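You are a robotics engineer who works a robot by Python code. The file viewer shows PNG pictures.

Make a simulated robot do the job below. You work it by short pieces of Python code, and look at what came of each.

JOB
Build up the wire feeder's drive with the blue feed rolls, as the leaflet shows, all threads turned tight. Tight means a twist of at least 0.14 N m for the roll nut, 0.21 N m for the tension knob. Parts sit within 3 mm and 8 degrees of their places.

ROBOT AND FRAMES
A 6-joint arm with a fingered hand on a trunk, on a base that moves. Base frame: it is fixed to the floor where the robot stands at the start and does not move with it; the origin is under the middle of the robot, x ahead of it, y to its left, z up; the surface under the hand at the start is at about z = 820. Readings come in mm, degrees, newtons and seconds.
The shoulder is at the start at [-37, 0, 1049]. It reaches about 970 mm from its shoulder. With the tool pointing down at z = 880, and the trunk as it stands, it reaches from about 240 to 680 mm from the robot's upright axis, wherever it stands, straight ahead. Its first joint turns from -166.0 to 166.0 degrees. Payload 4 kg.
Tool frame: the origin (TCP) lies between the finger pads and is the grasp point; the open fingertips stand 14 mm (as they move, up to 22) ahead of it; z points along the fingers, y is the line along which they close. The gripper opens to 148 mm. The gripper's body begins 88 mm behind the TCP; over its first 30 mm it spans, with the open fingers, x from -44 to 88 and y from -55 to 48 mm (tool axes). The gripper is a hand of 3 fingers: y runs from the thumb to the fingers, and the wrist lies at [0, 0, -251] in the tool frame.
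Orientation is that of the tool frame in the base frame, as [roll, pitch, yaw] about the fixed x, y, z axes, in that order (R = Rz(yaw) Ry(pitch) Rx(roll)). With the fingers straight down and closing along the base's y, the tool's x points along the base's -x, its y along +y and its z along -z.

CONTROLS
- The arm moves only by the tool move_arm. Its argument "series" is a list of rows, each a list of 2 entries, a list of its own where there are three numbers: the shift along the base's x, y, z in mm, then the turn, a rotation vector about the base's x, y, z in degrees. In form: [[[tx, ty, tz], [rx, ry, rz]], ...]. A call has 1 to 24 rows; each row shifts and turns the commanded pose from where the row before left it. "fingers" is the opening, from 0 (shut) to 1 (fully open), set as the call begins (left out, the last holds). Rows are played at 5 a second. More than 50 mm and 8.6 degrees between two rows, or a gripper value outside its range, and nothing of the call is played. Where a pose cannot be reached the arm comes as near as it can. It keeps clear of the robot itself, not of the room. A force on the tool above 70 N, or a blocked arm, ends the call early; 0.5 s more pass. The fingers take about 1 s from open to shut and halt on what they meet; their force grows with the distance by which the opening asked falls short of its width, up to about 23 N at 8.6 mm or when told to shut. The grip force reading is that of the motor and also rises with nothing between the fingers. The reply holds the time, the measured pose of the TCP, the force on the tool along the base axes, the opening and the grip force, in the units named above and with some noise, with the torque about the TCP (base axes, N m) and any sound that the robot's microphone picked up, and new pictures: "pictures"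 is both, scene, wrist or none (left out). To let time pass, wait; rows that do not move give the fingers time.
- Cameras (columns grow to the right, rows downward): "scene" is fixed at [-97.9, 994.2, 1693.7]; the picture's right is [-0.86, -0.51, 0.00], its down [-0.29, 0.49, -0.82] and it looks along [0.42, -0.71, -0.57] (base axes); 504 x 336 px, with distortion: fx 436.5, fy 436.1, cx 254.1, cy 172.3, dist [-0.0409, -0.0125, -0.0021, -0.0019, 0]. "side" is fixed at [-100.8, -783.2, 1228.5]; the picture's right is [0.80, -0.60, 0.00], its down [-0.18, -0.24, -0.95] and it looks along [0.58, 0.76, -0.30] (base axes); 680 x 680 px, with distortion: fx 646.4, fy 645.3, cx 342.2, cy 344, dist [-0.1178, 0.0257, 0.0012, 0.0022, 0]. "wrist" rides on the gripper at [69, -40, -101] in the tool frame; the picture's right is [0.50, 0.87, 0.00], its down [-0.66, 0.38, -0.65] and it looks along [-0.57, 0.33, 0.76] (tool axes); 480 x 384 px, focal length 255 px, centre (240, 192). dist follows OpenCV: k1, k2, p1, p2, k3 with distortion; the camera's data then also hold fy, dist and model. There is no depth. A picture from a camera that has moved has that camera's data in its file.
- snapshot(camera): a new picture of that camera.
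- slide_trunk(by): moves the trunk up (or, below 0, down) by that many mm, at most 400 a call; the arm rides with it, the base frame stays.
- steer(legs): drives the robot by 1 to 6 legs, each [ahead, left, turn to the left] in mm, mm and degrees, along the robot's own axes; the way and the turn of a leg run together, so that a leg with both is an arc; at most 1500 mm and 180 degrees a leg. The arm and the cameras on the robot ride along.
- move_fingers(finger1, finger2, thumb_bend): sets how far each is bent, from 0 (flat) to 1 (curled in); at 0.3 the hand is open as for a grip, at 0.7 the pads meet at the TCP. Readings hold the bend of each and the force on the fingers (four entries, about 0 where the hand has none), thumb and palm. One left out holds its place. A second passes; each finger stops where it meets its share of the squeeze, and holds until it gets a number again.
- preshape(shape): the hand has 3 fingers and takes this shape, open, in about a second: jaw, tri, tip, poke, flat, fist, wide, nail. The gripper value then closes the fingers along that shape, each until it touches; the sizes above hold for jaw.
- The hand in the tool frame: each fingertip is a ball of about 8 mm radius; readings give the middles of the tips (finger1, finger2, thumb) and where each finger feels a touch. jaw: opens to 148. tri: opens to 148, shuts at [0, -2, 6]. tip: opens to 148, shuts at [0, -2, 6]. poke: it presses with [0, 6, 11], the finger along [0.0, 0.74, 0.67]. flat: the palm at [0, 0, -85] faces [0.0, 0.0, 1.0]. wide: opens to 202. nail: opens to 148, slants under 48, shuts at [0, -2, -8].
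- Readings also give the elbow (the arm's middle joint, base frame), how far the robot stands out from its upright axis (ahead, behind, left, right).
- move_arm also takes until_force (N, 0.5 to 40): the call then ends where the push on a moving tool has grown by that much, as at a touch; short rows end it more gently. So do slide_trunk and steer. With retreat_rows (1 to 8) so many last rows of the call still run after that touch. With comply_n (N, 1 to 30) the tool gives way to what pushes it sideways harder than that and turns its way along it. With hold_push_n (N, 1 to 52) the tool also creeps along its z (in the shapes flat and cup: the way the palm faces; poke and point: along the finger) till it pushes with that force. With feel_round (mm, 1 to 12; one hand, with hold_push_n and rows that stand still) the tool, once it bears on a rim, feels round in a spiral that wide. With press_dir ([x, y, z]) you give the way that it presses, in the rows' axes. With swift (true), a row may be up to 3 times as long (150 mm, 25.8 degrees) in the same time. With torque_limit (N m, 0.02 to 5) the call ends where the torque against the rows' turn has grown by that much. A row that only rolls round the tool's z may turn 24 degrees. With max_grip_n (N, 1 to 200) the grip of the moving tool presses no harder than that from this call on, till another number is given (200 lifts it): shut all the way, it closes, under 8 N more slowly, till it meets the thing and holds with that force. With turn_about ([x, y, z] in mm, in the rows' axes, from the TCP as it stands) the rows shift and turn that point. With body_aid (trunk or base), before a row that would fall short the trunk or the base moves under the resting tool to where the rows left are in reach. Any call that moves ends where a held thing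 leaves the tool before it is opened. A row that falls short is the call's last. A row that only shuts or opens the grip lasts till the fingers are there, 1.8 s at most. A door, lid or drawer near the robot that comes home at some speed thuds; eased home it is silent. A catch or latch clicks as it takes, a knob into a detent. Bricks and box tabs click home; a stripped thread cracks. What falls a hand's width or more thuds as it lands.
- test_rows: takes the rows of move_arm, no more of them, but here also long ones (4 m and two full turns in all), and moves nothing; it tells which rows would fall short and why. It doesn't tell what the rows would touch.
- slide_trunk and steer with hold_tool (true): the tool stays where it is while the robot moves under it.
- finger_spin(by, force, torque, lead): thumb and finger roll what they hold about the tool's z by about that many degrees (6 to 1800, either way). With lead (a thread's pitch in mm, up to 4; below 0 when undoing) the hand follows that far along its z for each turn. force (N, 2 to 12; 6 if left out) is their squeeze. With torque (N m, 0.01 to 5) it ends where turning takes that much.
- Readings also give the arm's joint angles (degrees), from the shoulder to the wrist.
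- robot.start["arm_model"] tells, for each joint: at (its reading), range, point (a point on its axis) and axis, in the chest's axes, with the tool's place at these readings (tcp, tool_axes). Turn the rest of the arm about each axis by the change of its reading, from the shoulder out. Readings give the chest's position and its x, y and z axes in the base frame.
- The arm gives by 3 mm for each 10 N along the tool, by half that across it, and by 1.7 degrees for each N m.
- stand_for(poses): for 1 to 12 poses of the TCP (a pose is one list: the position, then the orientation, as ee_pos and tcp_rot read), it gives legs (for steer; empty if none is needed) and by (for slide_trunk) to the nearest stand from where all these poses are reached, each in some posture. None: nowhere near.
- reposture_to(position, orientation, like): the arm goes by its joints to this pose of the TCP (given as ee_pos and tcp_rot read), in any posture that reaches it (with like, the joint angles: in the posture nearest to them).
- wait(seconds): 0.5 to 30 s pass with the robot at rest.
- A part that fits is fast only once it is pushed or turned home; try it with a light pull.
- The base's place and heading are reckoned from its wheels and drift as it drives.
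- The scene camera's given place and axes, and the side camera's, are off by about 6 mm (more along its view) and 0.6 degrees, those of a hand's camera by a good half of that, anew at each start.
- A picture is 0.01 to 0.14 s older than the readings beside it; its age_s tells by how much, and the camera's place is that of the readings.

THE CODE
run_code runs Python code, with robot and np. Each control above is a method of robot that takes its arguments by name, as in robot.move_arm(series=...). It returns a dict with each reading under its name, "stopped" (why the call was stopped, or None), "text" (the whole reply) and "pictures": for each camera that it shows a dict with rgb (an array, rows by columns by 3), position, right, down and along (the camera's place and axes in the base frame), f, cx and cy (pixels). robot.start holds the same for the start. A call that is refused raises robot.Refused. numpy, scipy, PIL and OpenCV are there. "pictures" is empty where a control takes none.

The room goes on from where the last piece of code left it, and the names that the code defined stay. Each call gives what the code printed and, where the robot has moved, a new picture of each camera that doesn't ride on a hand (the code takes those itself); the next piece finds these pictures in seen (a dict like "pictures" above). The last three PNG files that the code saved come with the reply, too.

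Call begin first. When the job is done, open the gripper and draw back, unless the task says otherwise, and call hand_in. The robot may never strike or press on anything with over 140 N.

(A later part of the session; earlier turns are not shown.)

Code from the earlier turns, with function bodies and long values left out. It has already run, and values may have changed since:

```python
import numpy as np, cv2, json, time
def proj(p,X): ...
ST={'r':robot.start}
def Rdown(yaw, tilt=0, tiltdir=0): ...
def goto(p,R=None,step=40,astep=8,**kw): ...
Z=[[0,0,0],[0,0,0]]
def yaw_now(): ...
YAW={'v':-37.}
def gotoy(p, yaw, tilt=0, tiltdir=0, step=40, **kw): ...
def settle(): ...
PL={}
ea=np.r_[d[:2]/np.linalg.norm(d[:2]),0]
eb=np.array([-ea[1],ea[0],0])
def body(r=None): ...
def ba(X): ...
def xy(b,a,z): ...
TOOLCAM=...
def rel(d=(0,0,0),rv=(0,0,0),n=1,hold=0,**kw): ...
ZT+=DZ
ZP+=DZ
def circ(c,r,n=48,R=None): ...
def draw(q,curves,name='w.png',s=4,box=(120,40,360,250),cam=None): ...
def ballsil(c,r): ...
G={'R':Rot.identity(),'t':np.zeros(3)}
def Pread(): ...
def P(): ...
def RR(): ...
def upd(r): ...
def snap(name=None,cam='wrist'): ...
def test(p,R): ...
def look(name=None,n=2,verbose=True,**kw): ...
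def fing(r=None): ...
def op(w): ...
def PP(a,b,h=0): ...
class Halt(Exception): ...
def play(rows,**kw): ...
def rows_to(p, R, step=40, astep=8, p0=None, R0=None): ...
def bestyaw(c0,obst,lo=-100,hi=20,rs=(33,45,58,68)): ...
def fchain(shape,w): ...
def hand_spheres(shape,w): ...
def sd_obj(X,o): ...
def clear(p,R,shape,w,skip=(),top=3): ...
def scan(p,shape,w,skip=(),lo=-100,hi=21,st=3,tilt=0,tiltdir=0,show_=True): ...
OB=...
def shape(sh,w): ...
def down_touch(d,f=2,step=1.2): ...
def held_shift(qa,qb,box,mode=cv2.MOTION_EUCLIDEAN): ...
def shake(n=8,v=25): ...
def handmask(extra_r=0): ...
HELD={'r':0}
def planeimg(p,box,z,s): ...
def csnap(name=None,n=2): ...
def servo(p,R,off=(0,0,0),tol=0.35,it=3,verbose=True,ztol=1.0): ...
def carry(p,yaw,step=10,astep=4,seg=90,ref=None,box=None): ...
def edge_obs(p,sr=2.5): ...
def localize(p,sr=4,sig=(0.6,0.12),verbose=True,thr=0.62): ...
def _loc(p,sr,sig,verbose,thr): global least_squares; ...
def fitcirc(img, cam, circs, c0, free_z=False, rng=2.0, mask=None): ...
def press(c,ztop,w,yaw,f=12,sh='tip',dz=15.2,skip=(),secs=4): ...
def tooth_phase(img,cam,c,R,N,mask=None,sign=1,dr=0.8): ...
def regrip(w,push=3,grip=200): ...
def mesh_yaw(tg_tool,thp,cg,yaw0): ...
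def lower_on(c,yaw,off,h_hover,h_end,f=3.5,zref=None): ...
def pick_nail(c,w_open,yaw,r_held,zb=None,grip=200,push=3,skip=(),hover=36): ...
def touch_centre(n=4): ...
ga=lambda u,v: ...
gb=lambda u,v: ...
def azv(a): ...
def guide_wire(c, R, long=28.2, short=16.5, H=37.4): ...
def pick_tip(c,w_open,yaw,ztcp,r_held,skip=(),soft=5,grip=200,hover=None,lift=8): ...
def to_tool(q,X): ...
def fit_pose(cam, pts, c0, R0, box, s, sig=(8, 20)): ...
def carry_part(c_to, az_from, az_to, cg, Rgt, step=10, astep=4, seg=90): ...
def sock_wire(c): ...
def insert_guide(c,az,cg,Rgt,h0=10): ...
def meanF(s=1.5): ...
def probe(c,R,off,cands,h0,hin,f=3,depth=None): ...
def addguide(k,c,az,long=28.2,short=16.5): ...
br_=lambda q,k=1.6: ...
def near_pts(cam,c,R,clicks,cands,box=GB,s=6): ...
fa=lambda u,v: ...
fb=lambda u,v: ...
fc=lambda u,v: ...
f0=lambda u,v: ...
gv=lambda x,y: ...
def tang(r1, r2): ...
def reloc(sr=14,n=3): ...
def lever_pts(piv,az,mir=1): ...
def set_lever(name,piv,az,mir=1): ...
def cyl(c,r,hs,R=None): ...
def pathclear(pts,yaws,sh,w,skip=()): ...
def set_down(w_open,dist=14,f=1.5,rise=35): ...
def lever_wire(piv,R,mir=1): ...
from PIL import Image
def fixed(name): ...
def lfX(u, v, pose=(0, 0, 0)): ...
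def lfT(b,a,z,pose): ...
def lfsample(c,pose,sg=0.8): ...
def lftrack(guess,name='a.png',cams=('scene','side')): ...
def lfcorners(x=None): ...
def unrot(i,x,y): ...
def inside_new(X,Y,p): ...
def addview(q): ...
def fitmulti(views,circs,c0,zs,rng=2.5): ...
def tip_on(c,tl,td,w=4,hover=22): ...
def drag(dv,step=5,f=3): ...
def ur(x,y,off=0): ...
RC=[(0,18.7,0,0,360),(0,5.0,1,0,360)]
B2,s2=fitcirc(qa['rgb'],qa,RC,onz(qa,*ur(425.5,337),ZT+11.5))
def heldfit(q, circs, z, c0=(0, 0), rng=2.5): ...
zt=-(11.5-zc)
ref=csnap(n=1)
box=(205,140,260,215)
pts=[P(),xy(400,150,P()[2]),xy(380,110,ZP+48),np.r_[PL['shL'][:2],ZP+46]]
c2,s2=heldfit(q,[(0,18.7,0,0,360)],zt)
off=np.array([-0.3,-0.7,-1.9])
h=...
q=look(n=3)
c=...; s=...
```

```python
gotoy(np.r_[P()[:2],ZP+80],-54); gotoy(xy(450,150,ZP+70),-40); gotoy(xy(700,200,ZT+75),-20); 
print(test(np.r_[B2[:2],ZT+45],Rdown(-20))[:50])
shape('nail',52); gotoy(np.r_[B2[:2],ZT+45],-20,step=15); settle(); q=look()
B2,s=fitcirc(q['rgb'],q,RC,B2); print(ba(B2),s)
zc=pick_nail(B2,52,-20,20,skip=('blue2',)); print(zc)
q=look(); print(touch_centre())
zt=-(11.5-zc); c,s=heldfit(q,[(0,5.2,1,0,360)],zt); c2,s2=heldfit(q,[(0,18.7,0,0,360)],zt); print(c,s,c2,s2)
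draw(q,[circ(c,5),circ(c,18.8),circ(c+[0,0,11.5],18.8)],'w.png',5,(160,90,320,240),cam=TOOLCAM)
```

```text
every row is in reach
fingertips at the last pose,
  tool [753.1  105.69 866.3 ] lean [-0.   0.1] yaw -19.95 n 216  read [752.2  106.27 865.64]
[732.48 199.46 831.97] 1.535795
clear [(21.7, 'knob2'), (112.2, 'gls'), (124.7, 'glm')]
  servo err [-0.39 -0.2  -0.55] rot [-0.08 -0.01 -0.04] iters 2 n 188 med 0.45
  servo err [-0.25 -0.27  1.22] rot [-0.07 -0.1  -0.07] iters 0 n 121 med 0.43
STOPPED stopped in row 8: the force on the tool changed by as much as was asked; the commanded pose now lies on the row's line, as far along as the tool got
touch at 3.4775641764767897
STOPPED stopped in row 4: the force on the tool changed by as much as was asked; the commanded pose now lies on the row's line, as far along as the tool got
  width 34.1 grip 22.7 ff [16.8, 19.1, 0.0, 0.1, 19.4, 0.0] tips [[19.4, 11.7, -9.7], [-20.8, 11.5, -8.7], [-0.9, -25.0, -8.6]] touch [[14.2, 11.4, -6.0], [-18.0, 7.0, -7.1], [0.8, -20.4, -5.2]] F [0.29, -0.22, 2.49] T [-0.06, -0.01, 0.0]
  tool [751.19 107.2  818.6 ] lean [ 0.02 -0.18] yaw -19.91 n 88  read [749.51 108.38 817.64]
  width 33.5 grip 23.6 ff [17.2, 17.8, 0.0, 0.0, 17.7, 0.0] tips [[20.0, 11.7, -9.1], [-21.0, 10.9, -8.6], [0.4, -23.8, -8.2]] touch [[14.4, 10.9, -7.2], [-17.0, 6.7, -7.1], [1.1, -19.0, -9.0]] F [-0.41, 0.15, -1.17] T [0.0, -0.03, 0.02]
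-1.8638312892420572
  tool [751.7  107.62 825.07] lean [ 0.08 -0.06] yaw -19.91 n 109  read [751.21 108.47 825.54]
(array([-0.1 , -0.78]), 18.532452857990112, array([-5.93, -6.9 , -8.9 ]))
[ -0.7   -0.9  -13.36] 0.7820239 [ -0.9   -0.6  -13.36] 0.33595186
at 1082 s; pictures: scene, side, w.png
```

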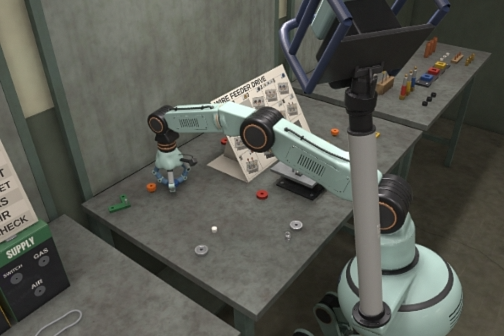

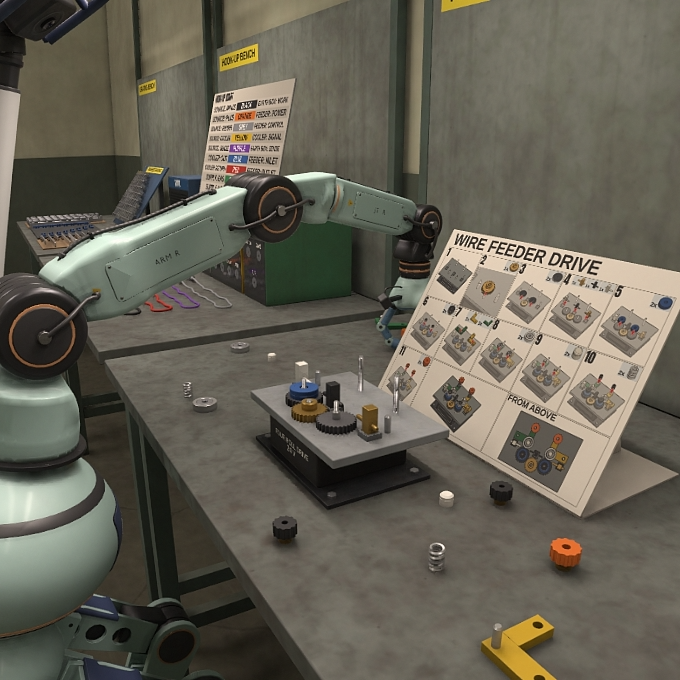

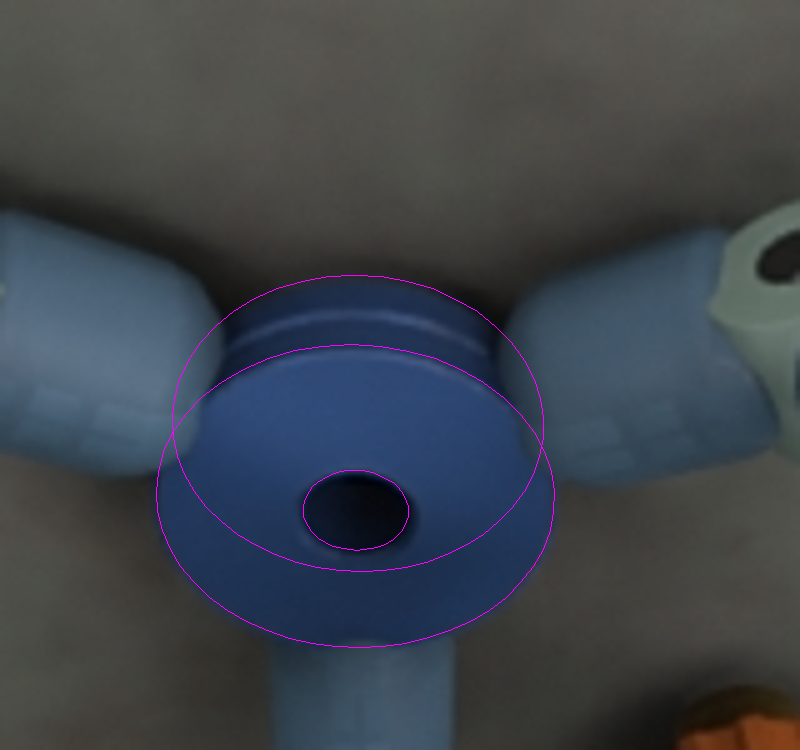

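```python
rel((0,0,6),n=2); OB.pop('blue2')
pts=[P(),xy(400,150,P()[2]),xy(370,110,ZP+50),np.r_[PL['shR'][:2],ZP+48]]
print(pathclear(pts,[-20]*4,'nail',36))
for p in pts[1:]: carry(p,-20)
q=look(); c,s=heldfit(q,[(0,5.2,1,0,360)],zt); c2,s2=heldfit(q,[(0,18.7,0,0,360)],zt); tc=touch_centre(); print(c,s,c2,s2,tc)
draw(q,[circ(c2,5.2),circ(c2,18.8),circ(c2+[0,0,11.5],18.8)],'w.png',4,(130,40,350,240),cam=TOOLCAM)
```

```text
(10.1, 'guideC')
   at [666. 106. 832.] w 33.2 ff 18.1 17.4 19.7
   at [583. 104. 832.] w 33.2 ff 17.3 17.7 19.8
   at [499. 102. 832.] w 32.8 ff 16.9 18.3 20.6
   at [416. 100. 833.] w 32.8 ff 17.5 17.8 19.7
   at [399.  81. 886.] w 32.8 ff 17.6 17.7 19.7
   at [381.  64. 941.] w 33.0 ff 18.0 17.5 20.1
   at [368.  -3. 940.] w 33.0 ff 17.9 17.4 20.1
   at [356. -71. 940.] w 33.0 ff 17.8 17.4 20.1
   at [ 344. -139.  939.] w 33.0 ff 17.9 17.3 20.0
   at [ 332. -205.  939.] w 33.0 ff 17.9 17.3 19.9
  tool [ 333.47 -206.24  939.41] lean [ 0.11 -0.23] yaw -20.1 n 89  read [ 331.27 -204.74  939.04]
[ -1.9   -0.3  -13.36] 0.6161534 [ -1.3   -0.5  -13.36] 0.427551 (array([ 0.16, -0.73]), 18.659399180009, array([-7.03, -9.12, -9.  ]))
at 1108 s; pictures: scene, side, w.png
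```

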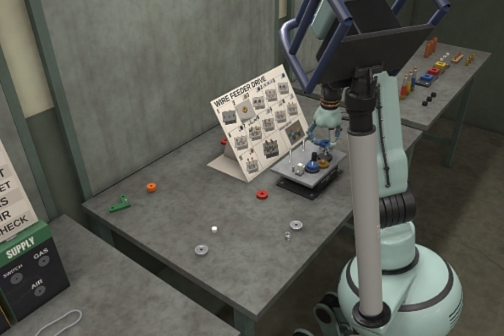

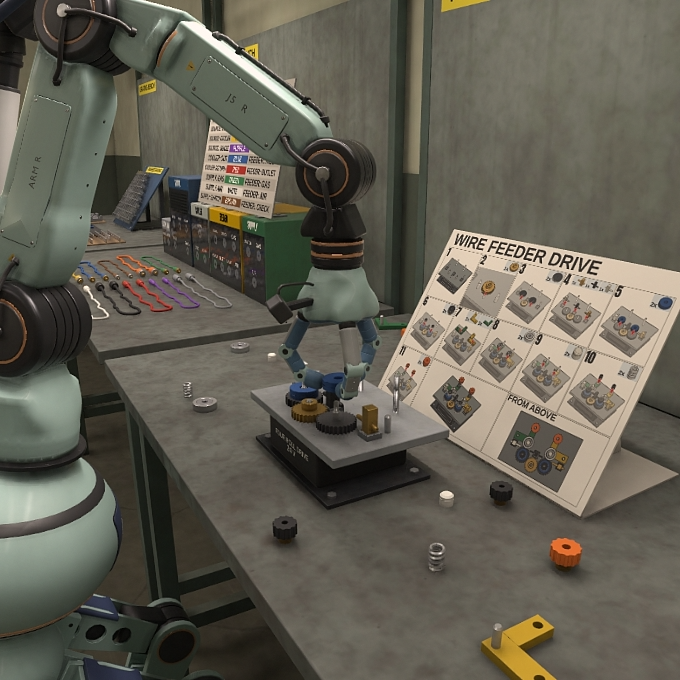

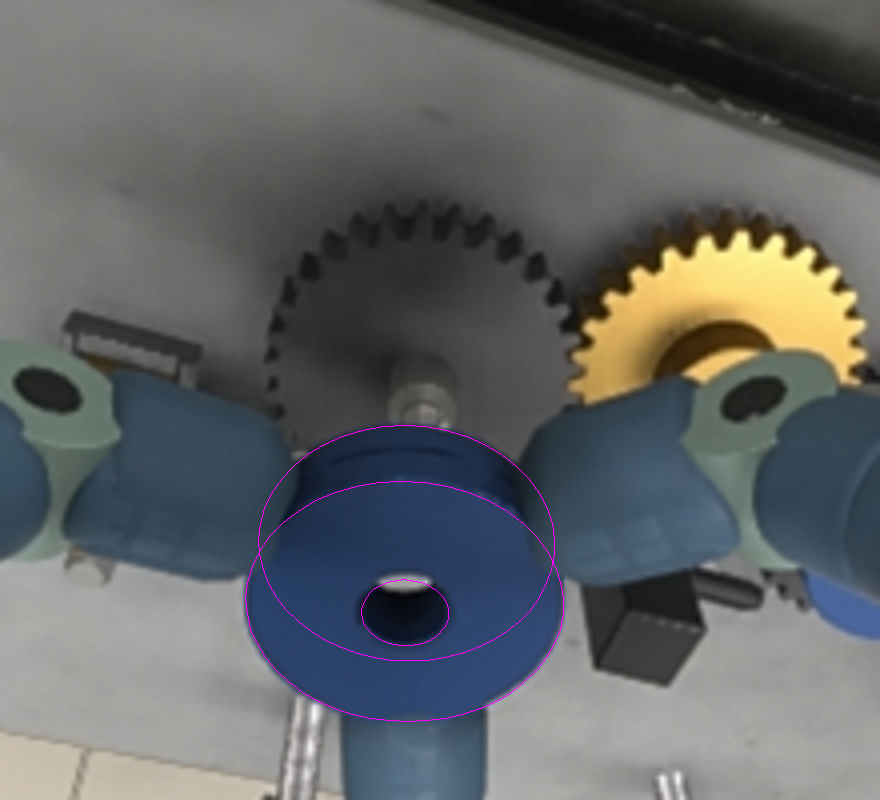

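```python
off=np.array([-0.5,-0.7,-2.2])
q,h=lower_on(PL['shR'],-20,off,36,24.5,f=3)
if h<26:
    q,h=lower_on(PL['shR'],-20,off,24,13.5,f=3)
if h<16.5:
    play([Z]*6,fingers=op(42)); fing(); HELD['r']=0
    r=rel((0,0,18),n=9,until_force=3); rel((0,0,25),n=3); play([Z]*3,fingers=op(70)); q=look(n=3)
    for z in (20,21,22):
        c,s=fitcirc(q['rgb'],q,[(0,18.7,0,0,360)],np.r_[PL['shR'][:2],ZP+z],mask=q['mask']); print(z,c[:2]-PL['shR'][:2],s)
    OB['rollR']=('c',PL['shR'],19,ZP+9.6,ZP+21.1)
draw(q,cyl(np.r_[PL['shR'][:2],ZP],18.8,[9.6,21.1]),'w.png',5,(150,40,330,200))
```

```text
servo err [-0.62  0.76  0.25] rot [-0.06 -0.05  0.1 ] iters 3 n 70 med 0.23
  width 33.0 grip 22.7 ff [18.1, 17.7, 0.1, 0.1, 20.1, 0.0] tips [[19.6, 11.6, -9.9], [-19.5, 10.8, -9.3], [0.7, -24.3, -9.5]] touch [[15.2, 9.8, -6.8], [-16.4, 7.5, -9.4], [1.0, -19.5, -9.0]] F [0.14, 0.05, -0.96] T [0.01, 0.02, 0.01]
  tool [ 331.72 -206.21  911.97] lean [0.01 0.05] yaw -20.09 n 79  read [ 331.77 -205.54  912.54]
bottom height 23.5 xy err [-0.19 -0.93]
  servo err [-0.04  0.25  0.09] rot [-0.03 -0.05 -0.4 ] iters 1 n 77 med 0.27
STOPPED stopped in row 6: the force on the tool changed by as much as was asked; the commanded pose now lies on the row's line, as far along as the tool got
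  width 33.0 grip 23.2 ff [18.7, 17.7, 0.1, 0.1, 20.1, 0.0] tips [[20.4, 10.9, -8.9], [-19.5, 10.8, -9.3], [0.7, -24.3, -9.5]] touch [[15.0, 9.8, -6.9], [-16.6, 9.1, -9.3], [-0.4, -19.4, -8.8]] F [-0.3, 0.54, -0.51] T [0.0, -0.03, 0.0]
  tool [ 331.9  -205.42  907.65] lean [-0.08  0.04] yaw -19.64 n 70  read [ 331.78 -203.34  907.94]
bottom height 19.19 xy err [-0.01 -0.14]
at 1117 s; pictures: scene, side, w.png
```

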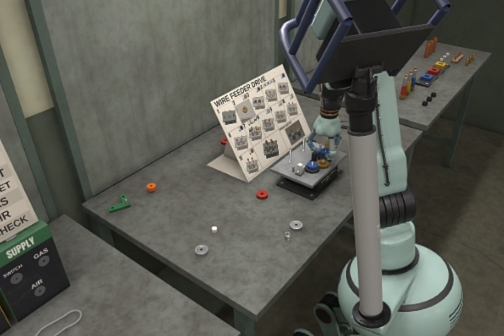

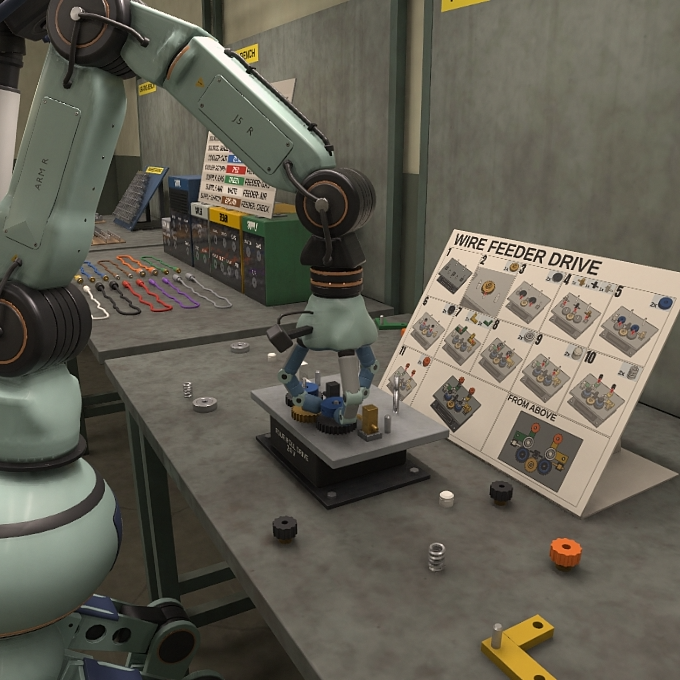

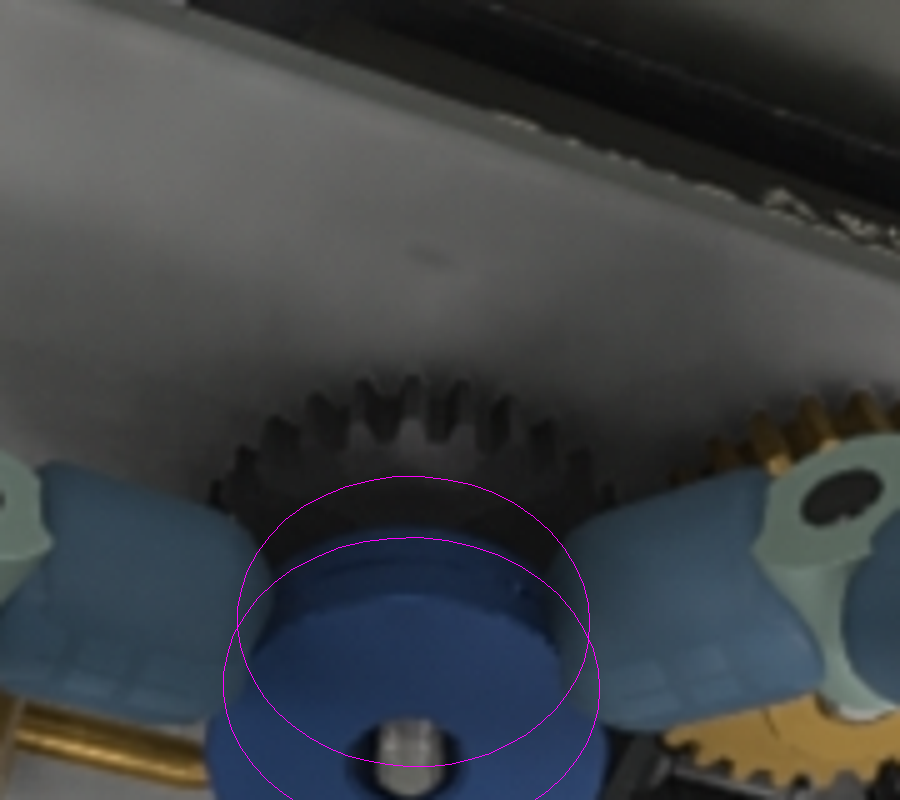

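```python
down_touch(5.5,3); settle(); fing(); q=look(); h=(q['T']+q['TR'].apply(off))[2]-ZP; print(h)
if h<16.5:
    play([Z]*6,fingers=op(42)); fing(); HELD['r']=0
    r=rel((0,0,18),n=9,until_force=3); rel((0,0,25),n=3); play([Z]*3,fingers=op(70)); q=look(n=3)
    for z in (20,21,22):
        c,s=fitcirc(q['rgb'],q,[(0,18.7,0,0,360)],np.r_[PL['shR'][:2],ZP+z],mask=q['mask']); print(z,c[:2]-PL['shR'][:2],s)
    OB['rollR']=('c',PL['shR'],19,ZP+9.6,ZP+21.1)
draw(q,cyl(np.r_[PL['shR'][:2],ZP],18.8,[9.6,21.1]),'w.png',5,(150,60,330,220))
```

```text
STOPPED stopped in row 5: the force on the tool changed by as much as was asked; the commanded pose now lies on the row's line, as far along as the tool got
  width 32.9 grip 23.3 ff [19.3, 18.0, 0.0, 0.0, 19.6, 0.0] tips [[20.4, 10.9, -8.9], [-19.5, 10.8, -9.3], [0.7, -24.3, -9.5]] touch [[14.8, 10.3, -6.6], [-15.7, 9.0, -9.0], [0.5, -19.1, -8.3]] F [-1.23, 2.47, -1.64] T [-0.01, -0.02, -0.01]
  tool [ 331.46 -205.23  903.66] lean [-0.02  0.04] yaw -19.58 n 63  read [ 330.27 -204.54  903.54]
15.189376384511661
  width 40.9 grip 0.1 ff [0.0, 0.1, 0.0, 0.0, 0.0, 0.0] tips [[24.9, 14.0, -7.8], [-25.7, 14.0, -8.0], [-0.2, -28.7, -7.5]] touch None F [-0.39, 0.59, -0.09] T [0.03, -0.02, 0.03]
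  tool [ 331.77 -205.78  946.92] lean [-0.01  0.05] yaw -19.6 n 144  read [ 331.37 -204.14  946.94]
20 [ 0.8 -0.1] 0.5924006
21 [ 0.2 -0.2] 0.61977965
22 [-0.3 -0.3] 0.63228244
at 1126 s; pictures: scene, side, w.png
```

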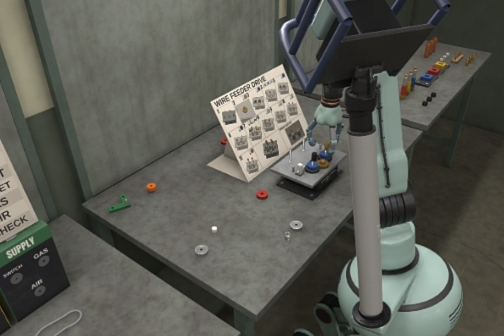

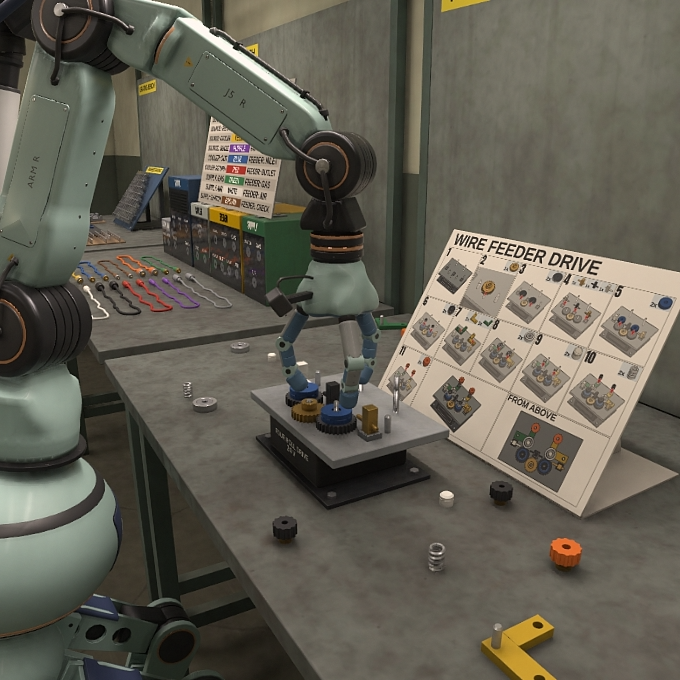

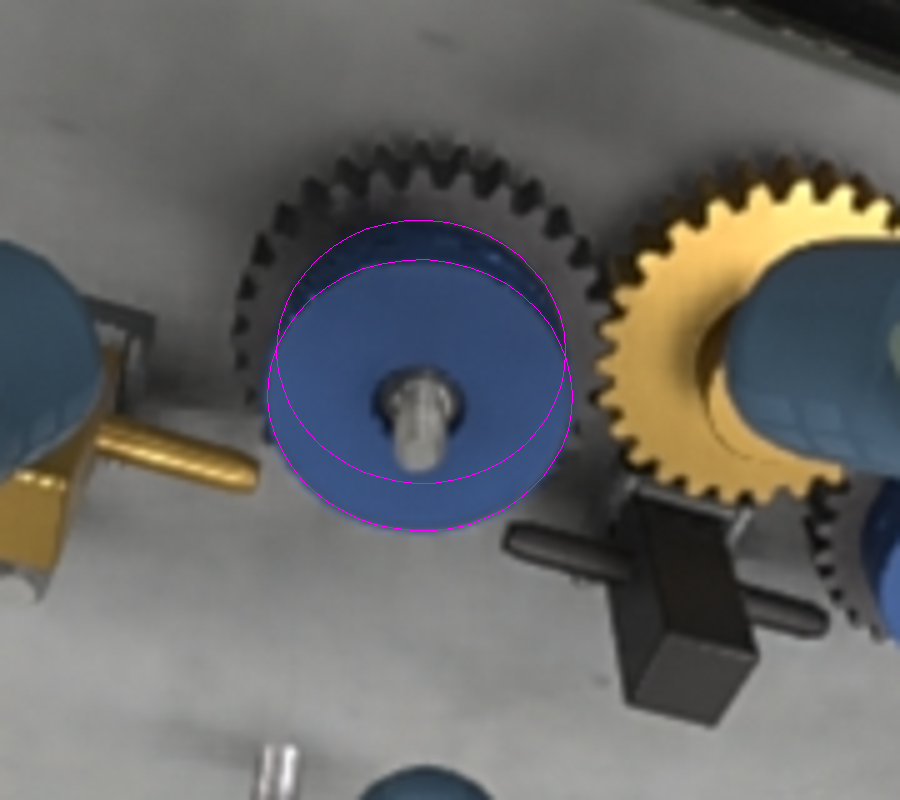

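```python
N1=np.array([212,-280.]); y=scan(np.r_[N1,ZT+21],'tip',42,skip=('nut1',),lo=-130,hi=0)
print('sweep clearance at shafts',[min(clear(np.r_[PL[k][:2],ZP+42],Rdown(yy),'tip',36,('sh','roll'),1)[0] for yy in range(-180,180,10)) for k in('shL','shR')])
gotoy(np.r_[P()[:2],ZP+85],-20); shape('tip',60); gotoy(np.r_[N1,ZP+70],y)
va=look(n=3); gotoy(np.r_[N1,ZT+62],y,step=15); settle(); vb=look(n=3); body()
NC=[(0,13,0,0,360),(0,3.3,1,0,360)]
c,s=fitcirc(vb['rgb'],vb,NC,np.r_[N1,ZT+21.7],rng=5); print(c,s)
im=Image.new('RGB',(1400,700)); im.paste(draw(vb,cyl(np.r_[c[:2],ZT],13.4,[9.5,21.7]),None,7,(190,60,290,160)),(0,0))
sdp=fixed('side'); u=proj(sdp,[np.r_[N1,ZT+10]])[0].round().astype(int); im.paste(draw(sdp,[],None,14,(u[0]-25,u[1]-25,u[0]+25,u[1]+25)),(700,0)); im.save('w.png')
```

```text
best yaw -79 [(41.3, 'plate'), (48.4, 'foot')] | all [(-130, 4.3), (-121, 8.8), (-112, 14.3), (-103, 20.7), (-94, 28.0), (-85, 35.8), (-76, 40.8), (-67, 32.7), (-58, 24.3), (-49, 15.9), (-40, 8.0), (-31, 1.8), (-22, 0.3), (-13, 3.1), (-4, 7.2)]
sweep clearance at shafts [(-0.3, 'guideC'), (-0.5, 'guideC')]
  tool [ 211.69 -279.56  961.23] lean [0.03 0.29] yaw -79.01 n 215  read [ 211.1  -279.06  961.74]
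  tool [ 212.37 -280.08  882.21] lean [-0.22 -0.33] yaw -78.91 n 395  read [ 209.6  -279.56  881.74]
{'ee_pos': [212.2, -279.7, 881.7], 'joint angles': [63.1, 8.3, 0.0, 122.2, 13.8, 45.0, -90.3], 'trunk travel left (down, up)': [-149.0, 167.0], 'robot x, y, heading': [91.5, 70.3, -6.5], 'stands out': [260.0, 316.0, 353.0, 396.0], 'chest position': [24.7, 83.9, 1006.2], 'chest axes': [[0.974, -0.1128, -0.1963], [0.1151, 0.9934, 0.0], [0.195, -0.0226, 0.9806]]} None
[ 207.7  -282.8   842.17] 1.4055756
at 1135 s; pictures: scene, side, w.png
```

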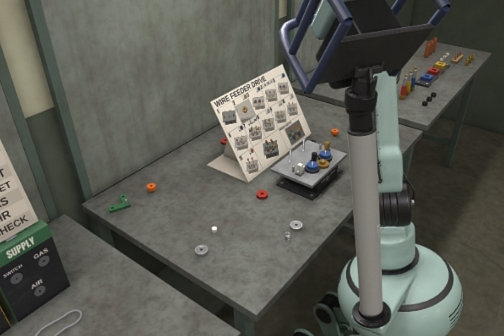

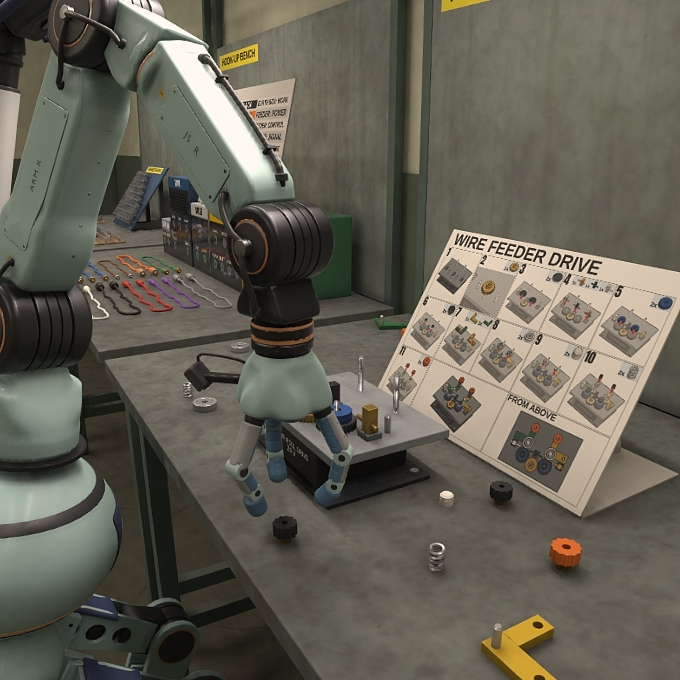

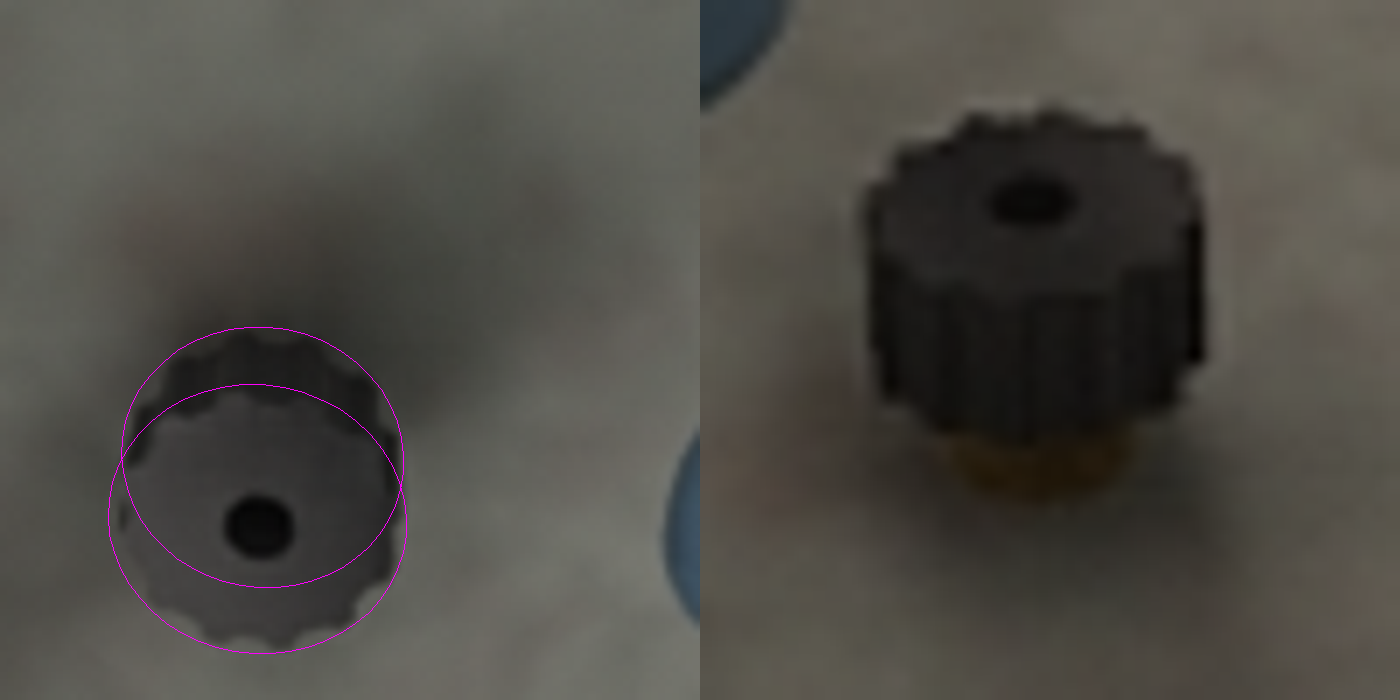

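```python
NC=[(0,12.6,0,0,360),(0,3.2,1,0,360)]
N1,s=fitcirc(vb['rgb'],vb,NC,c,rng=1); ca,sa=fitcirc(va['rgb'],va,NC,c,rng=3); print(N1,s,ca,sa)
def pick_pos(c,w_open,yaw,ztcp,w_part,sq,r_held,skip=(),lift=8,sh='tip'):
    c=np.array(c[:2],float); print('clear',clear(np.r_[c,ztcp],Rdown(yaw),sh,w_open,skip))
    hover=ztcp+24
    shape(sh,w_open); gotoy(np.r_[c,max(P()[2],hover+10)],yaw); gotoy(np.r_[c,hover],yaw,step=20); servo(np.r_[c,hover],Rdown(yaw),tol=0.45,it=2)
    r=rel((0,0,ztcp-P()[2]),n=8,until_force=3)
    q0=servo(np.r_[c,ztcp],Rdown(yaw),tol=0.35,it=2,ztol=0.7)
    play([Z]*3,fingers=op(w_part+1),max_grip_n=200); play([Z]*4,fingers=op(w_part-sq)); fing(); HELD['r']=r_held
    q=look()
    if lift: rel((0,0,lift),n=3,hold=2); fing()
    return q0,q
q0,q1=pick_pos(N1,40,y,ZT+22,25,5.5,14,skip=('nut1',))
print(touch_centre()); q=look(); ztN=to_tool(q1,np.r_[q1['T'][:2],ZT+21.7])[2]
c,s=heldfit(q,NC,ztN); print(c,s)
draw(q,[circ(c,3.2),circ(c,12.9),circ(c+[0,0,12.2],12.9)],'w.png',7,(180,120,300,220),cam=TOOLCAM)
```

```text
[ 207.9  -282.7   842.17] 1.4737592 [ 207.7  -282.6   842.17] 1.3382868
clear [(45.1, 'plate'), (52.4, 'foot'), (63.1, 'motor')]
  servo err [-0.13 -0.29 -0.04] rot [-0.01 -0.37 -0.25] iters 1 n 294 med 0.19
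  servo err [ 0.06  0.18 -0.04] rot [0.19 0.36 0.27] iters 1 n 192 med 0.22
  width 29.7 grip 23.1 ff [17.4, 17.1, 0.1, 0.0, 17.0, 0.0] tips [[14.5, 8.4, 4.4], [-14.8, 8.1, 2.7], [-0.6, -18.7, 3.7]] touch [[9.6, 6.4, 3.8], [-11.0, 6.3, 3.9], [0.5, -13.5, 4.1]] F [0.14, -0.08, 0.02] T [-0.02, 0.0, -0.03]
  tool [ 207.85 -282.74  842.53] lean [ 0.32 -0.2 ] yaw -79.23 n 132  read [ 207.09 -282.35  841.74]
  width 29.7 grip 22.8 ff [17.4, 17.1, 0.1, 0.0, 17.0, 0.0] tips [[14.5, 8.4, 4.4], [-14.8, 8.1, 2.7], [-0.6, -18.7, 3.7]] touch [[9.4, 6.1, 3.8], [-11.5, 5.7, 3.7], [0.4, -14.0, 4.3]] F [-0.17, 0.25, 0.06] T [-0.01, -0.04, 0.01]
(array([ 0.12, -0.87]), 12.704275230238022, array([4.28, 3.65, 4.4 ]))
  tool [ 208.02 -283.    850.25] lean [ 0.3  -0.16] yaw -79.25 n 156  read [ 207.19 -283.45  849.64]
[-1.   -0.8   0.37] 0.7083375
at 1147 s; pictures: scene, side, w.png
```

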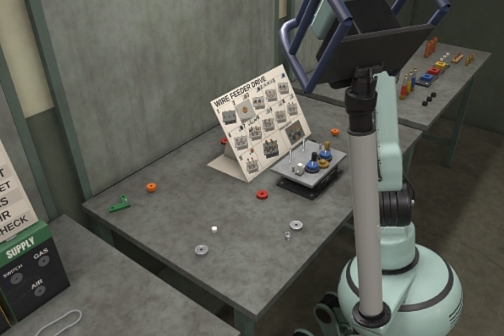

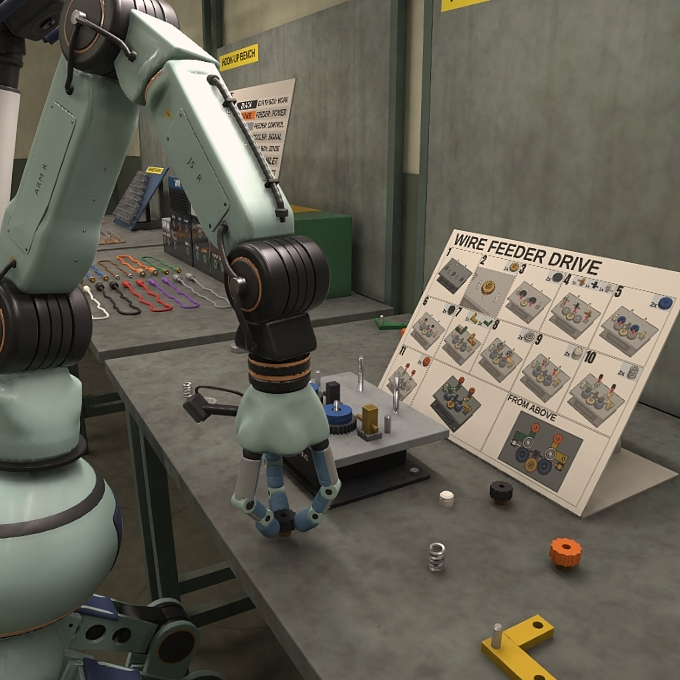

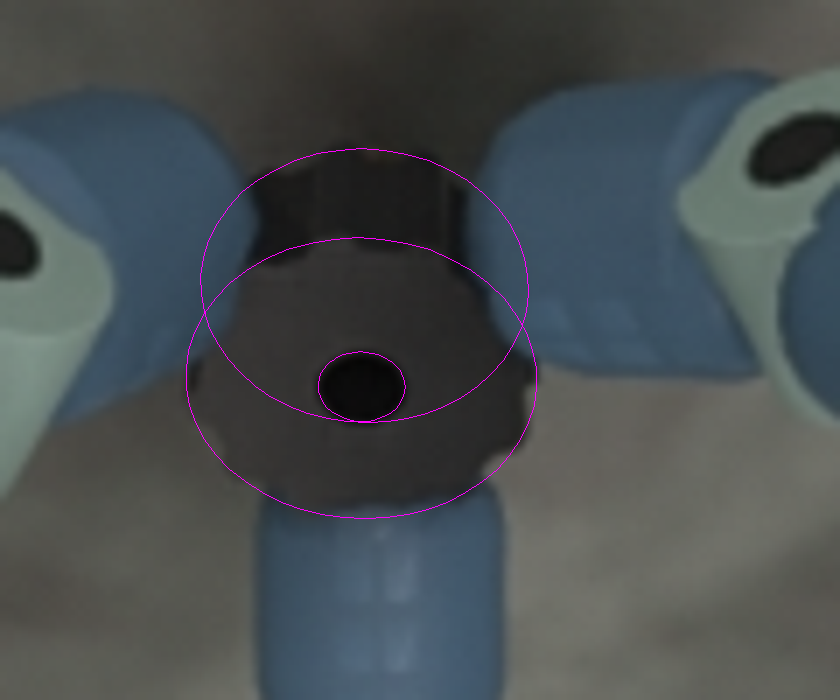

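```python
ref=csnap(n=1); box=(215,155,250,190); OB.pop('nut1')
pts=[P(),np.r_[P()[:2],ZP+66],np.r_[PL['shR'][:2],ZP+66]]
print(pathclear(pts,[y,y,-60],'tip',26))
carry(pts[1],y,ref=ref,box=box); carry(pts[2],-60,ref=ref,box=box)
tc=touch_centre(6); fing(); print(tc)
offN=np.array([0,-1.1,20.8]); R=Rdown(-60); tg=np.r_[PL['shR'][:2],ZP+36]
goto(tg-R.apply(offN),R,step=6); q=servo(tg,R,off=offN)
c,s=heldfit(q,NC,-0.9); print(c,s)
def avgfixed(name,n=4):
    ps=[fixed(name) for i in range(n)]; c=ps[0]; c['rgb']=np.mean([p['rgb'].astype(float) for p in ps],0).round().astype('u1'); return c
sdp=avgfixed('side'); u=proj(sdp,[tg])[0].round().astype(int)
im=Image.new('RGB',(1540,700)); im.paste(draw(q,[circ(c,3.2),circ(c,12.9),circ(c+[0,0,12.2],12.9)],None,7,(180,110,300,210),cam=TOOLCAM),(0,0))
im.paste(draw(sdp,[],None,14,(u[0]-25,u[1]-28,u[0]+25,u[1]+22)),(840,0)); im.save('w.png')
```

```text
(20.7, 'guideR')
   at [ 208. -282.  903.] w 29.7 ff 18.4 17.4 17.5  held shift px [-0.04  0.45] rot 1.4 cc 0.991
   at [ 208. -283.  957.] w 29.7 ff 18.4 17.5 17.4  held shift px [-0.1   0.48] rot 1.5 cc 0.991
   at [ 270. -245.  958.] w 29.7 ff 18.5 17.6 19.0  held shift px [-0.71  0.55] rot 1.7 cc 0.947
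   at [ 332. -206.  956.] w 29.7 ff 18.5 17.6 18.8  held shift px [-0.6   0.49] rot 1.2 cc 0.902
  width 29.8 grip 23.1 ff [18.8, 16.8, 0.1, 0.0, 18.4, 0.1] tips [[14.9, 8.1, 2.9], [-13.7, 8.4, 5.2], [-0.6, -18.7, 3.7]] touch [[10.4, 5.9, 3.0], [-10.0, 5.7, 3.9], [0.4, -14.5, 4.7]] F [0.26, 0.1, -0.51] T [0.02, 0.01, -0.02]
(array([ 0.22, -1.35]), 12.673177760748455, array([2.93, 3.82, 4.28]))
  servo err [-0.08  0.26 -0.53] rot [-0.07  0.15 -0.39] iters 3 n 86 med 0.25
[-0.4 -1.  -0.9] 0.6261408
at 1161 s; pictures: scene, side, w.png
```

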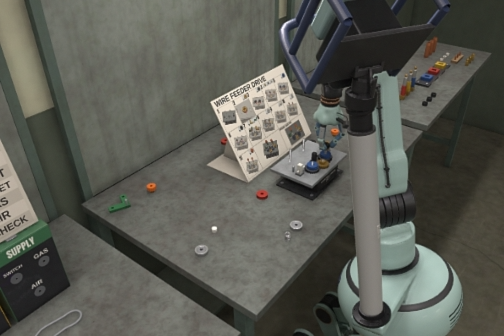

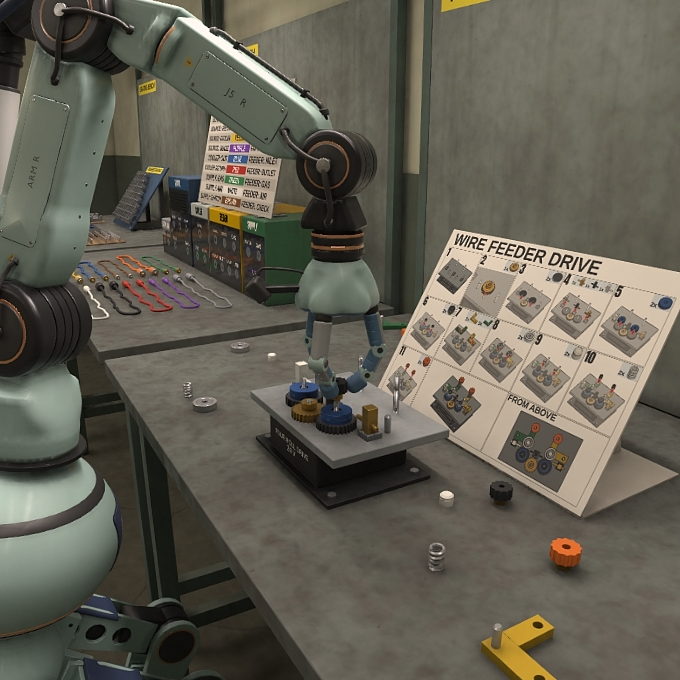

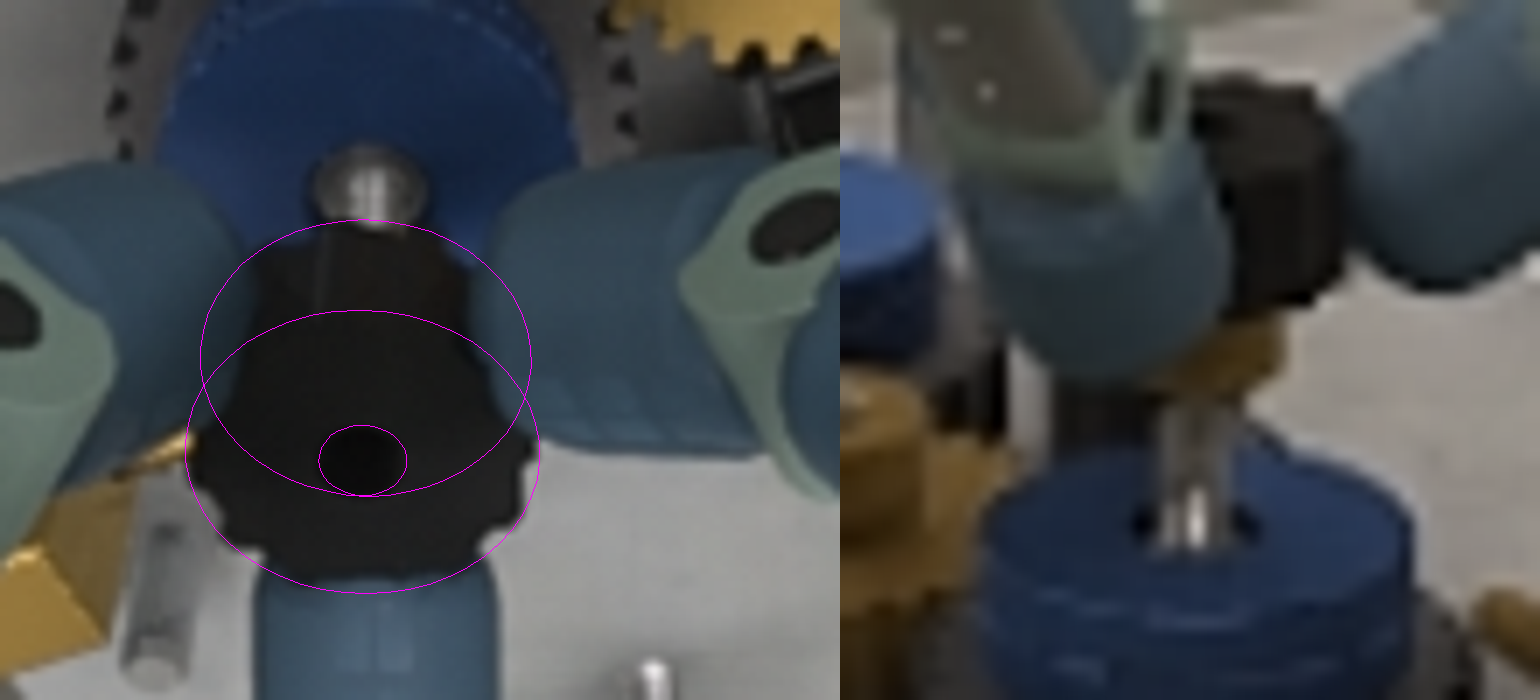

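```python
offN=np.array([-0.2,-1.0,20.8])
def nut_h(k='shR',off=None):
    q=look(verbose=False); e=q['T']+q['TR'].apply(offN if off is None else off)-np.r_[PL[k][:2],ZP]; print('  bottom a,b,h',np.array([e@ea,e@eb,e[2]]),'n',q['nloc']); return q,e
r=down_touch(12,2,step=0.7); F=meanF(1); print(F); fing(); q,e=nut_h()
sdp=avgfixed('side')
im=Image.new('RGB',(1540,700)); im.paste(draw(q,[circ(c,3.2),circ(c,12.9),circ(c+[0,0,12.2],12.9)],None,7,(180,110,300,210),cam=TOOLCAM),(0,0))
im.paste(draw(sdp,[],None,14,(u[0]-25,u[1]-28,u[0]+25,u[1]+22)),(840,0)); im.save('w.png')
```

```text
STOPPED stopped in row 16: the force on the tool changed by as much as was asked; the commanded pose now lies on the row's line, as far along as the tool got
[-0.33  0.6  -0.26]
  width 29.8 grip 22.7 ff [19.0, 17.3, 0.0, 0.1, 19.6, 0.0] tips [[14.9, 7.6, 3.6], [-14.0, 8.7, 3.7], [0.3, -18.0, 3.1]] touch [[11.2, 6.2, 3.2], [-9.6, 6.1, 3.3], [-0.6, -13.4, 2.9]] F [-0.33, 0.6, -0.26] T [0.05, -0.03, 0.01]
  bottom a,b,h [ 0.15 -0.04 26.12] n 72
at 1166 s; pictures: scene, side, w.png
```

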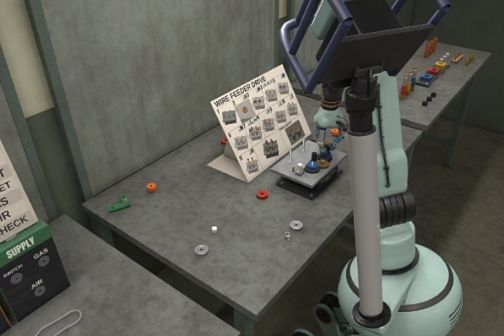

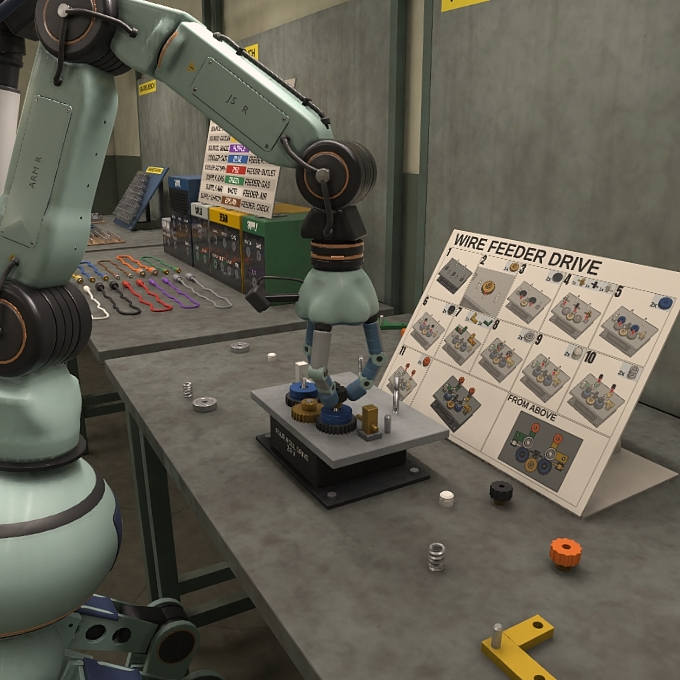

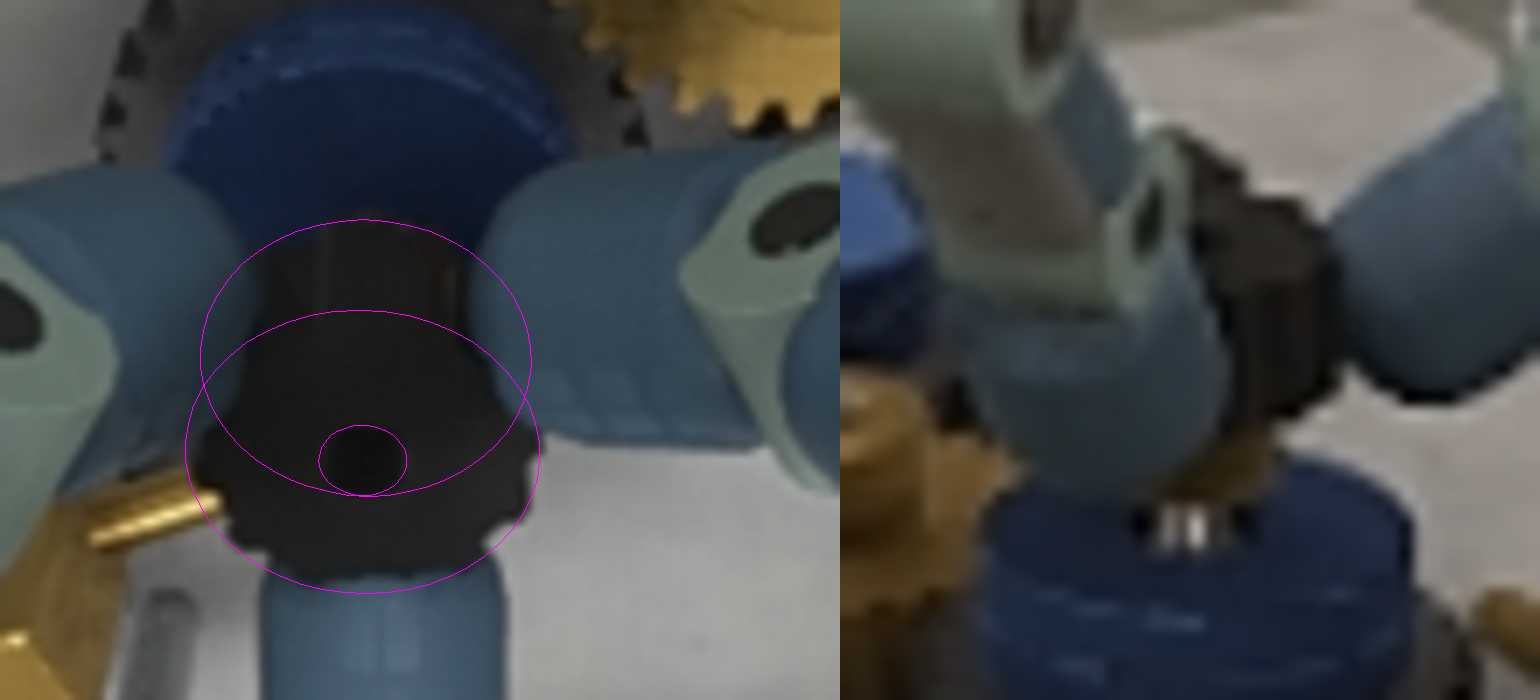

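```python
r=play([Z]*4,hold_push_n=3); fing(); q,e=nut_h()
def wturn(deg,off,step=12,push=3,tl=0.1,**kw):
    # deg>0: clockwise seen from above
    n=int(np.ceil(abs(deg)/step)); y0=yaw_now(); ta=G['R'].inv().apply(RR().apply([off[0],off[1],0])).tolist()
    if push: kw['hold_push_n']=push
    if tl: kw['torque_limit']=tl
    j0=ST['r']['joint angles'][6]
    r=play([[[0,0,0],[0,0,-deg/n]]]*n,turn_about=ta,**kw); dj=r['joint angles'][6]-j0
    YAW['v']=YAW['v']-dj; YAW['v']+=(yaw_now()-YAW['v']+180)%360-180
    print('  turned',round(dj,1),'j7',r['joint angles'][6],'T',r['ft_torque'],'F',r['wrist_force'],'ff',r['finger forces'],r['stopped'])
    return r
for i in range(2):
    r=wturn(100,offN); q,e=nut_h()
    if r['stopped']: break
sdp=avgfixed('side')
im=Image.new('RGB',(1540,700)); im.paste(draw(q,[circ(c,3.2),circ(c,12.9),circ(c+[0,0,12.2],12.9)],None,7,(180,110,300,210),cam=TOOLCAM),(0,0))
im.paste(draw(sdp,[],None,14,(u[0]-25,u[1]-28,u[0]+25,u[1]+22)),(840,0)); im.save('w.png')
```

```text
width 29.3 grip 22.8 ff [19.9, 17.2, 0.0, 0.0, 19.4, 0.1] tips [[14.9, 7.6, 3.6], [-14.4, 8.2, 3.7], [0.3, -18.0, 3.1]] touch [[11.0, 6.4, 3.6], [-9.7, 6.7, 4.3], [-0.6, -13.4, 3.7]] F [-2.14, 1.13, 2.38] T [0.02, -0.01, 0.0]
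  bottom a,b,h [ 0.24  0.03 25.96] n 72
  turned 100.2 j7 14.7 T [0.01, 0.05, 0.03] F [-3.9, 1.6, 3.3] ff [16.8, 18.8, 0.0, 0.1, 20.9, 0.0] None
  bottom a,b,h [ 0.09  0.06 25.68] n 131
  turned 100.2 j7 114.9 T [0.03, 0.0, 0.06] F [-1.0, 2.6, 1.3] ff [17.6, 19.5, 0.0, 0.0, 18.0, 0.0] None
  bottom a,b,h [ 0.3  -0.   25.45] n 139
at 1171 s; pictures: scene, side, w.png
```

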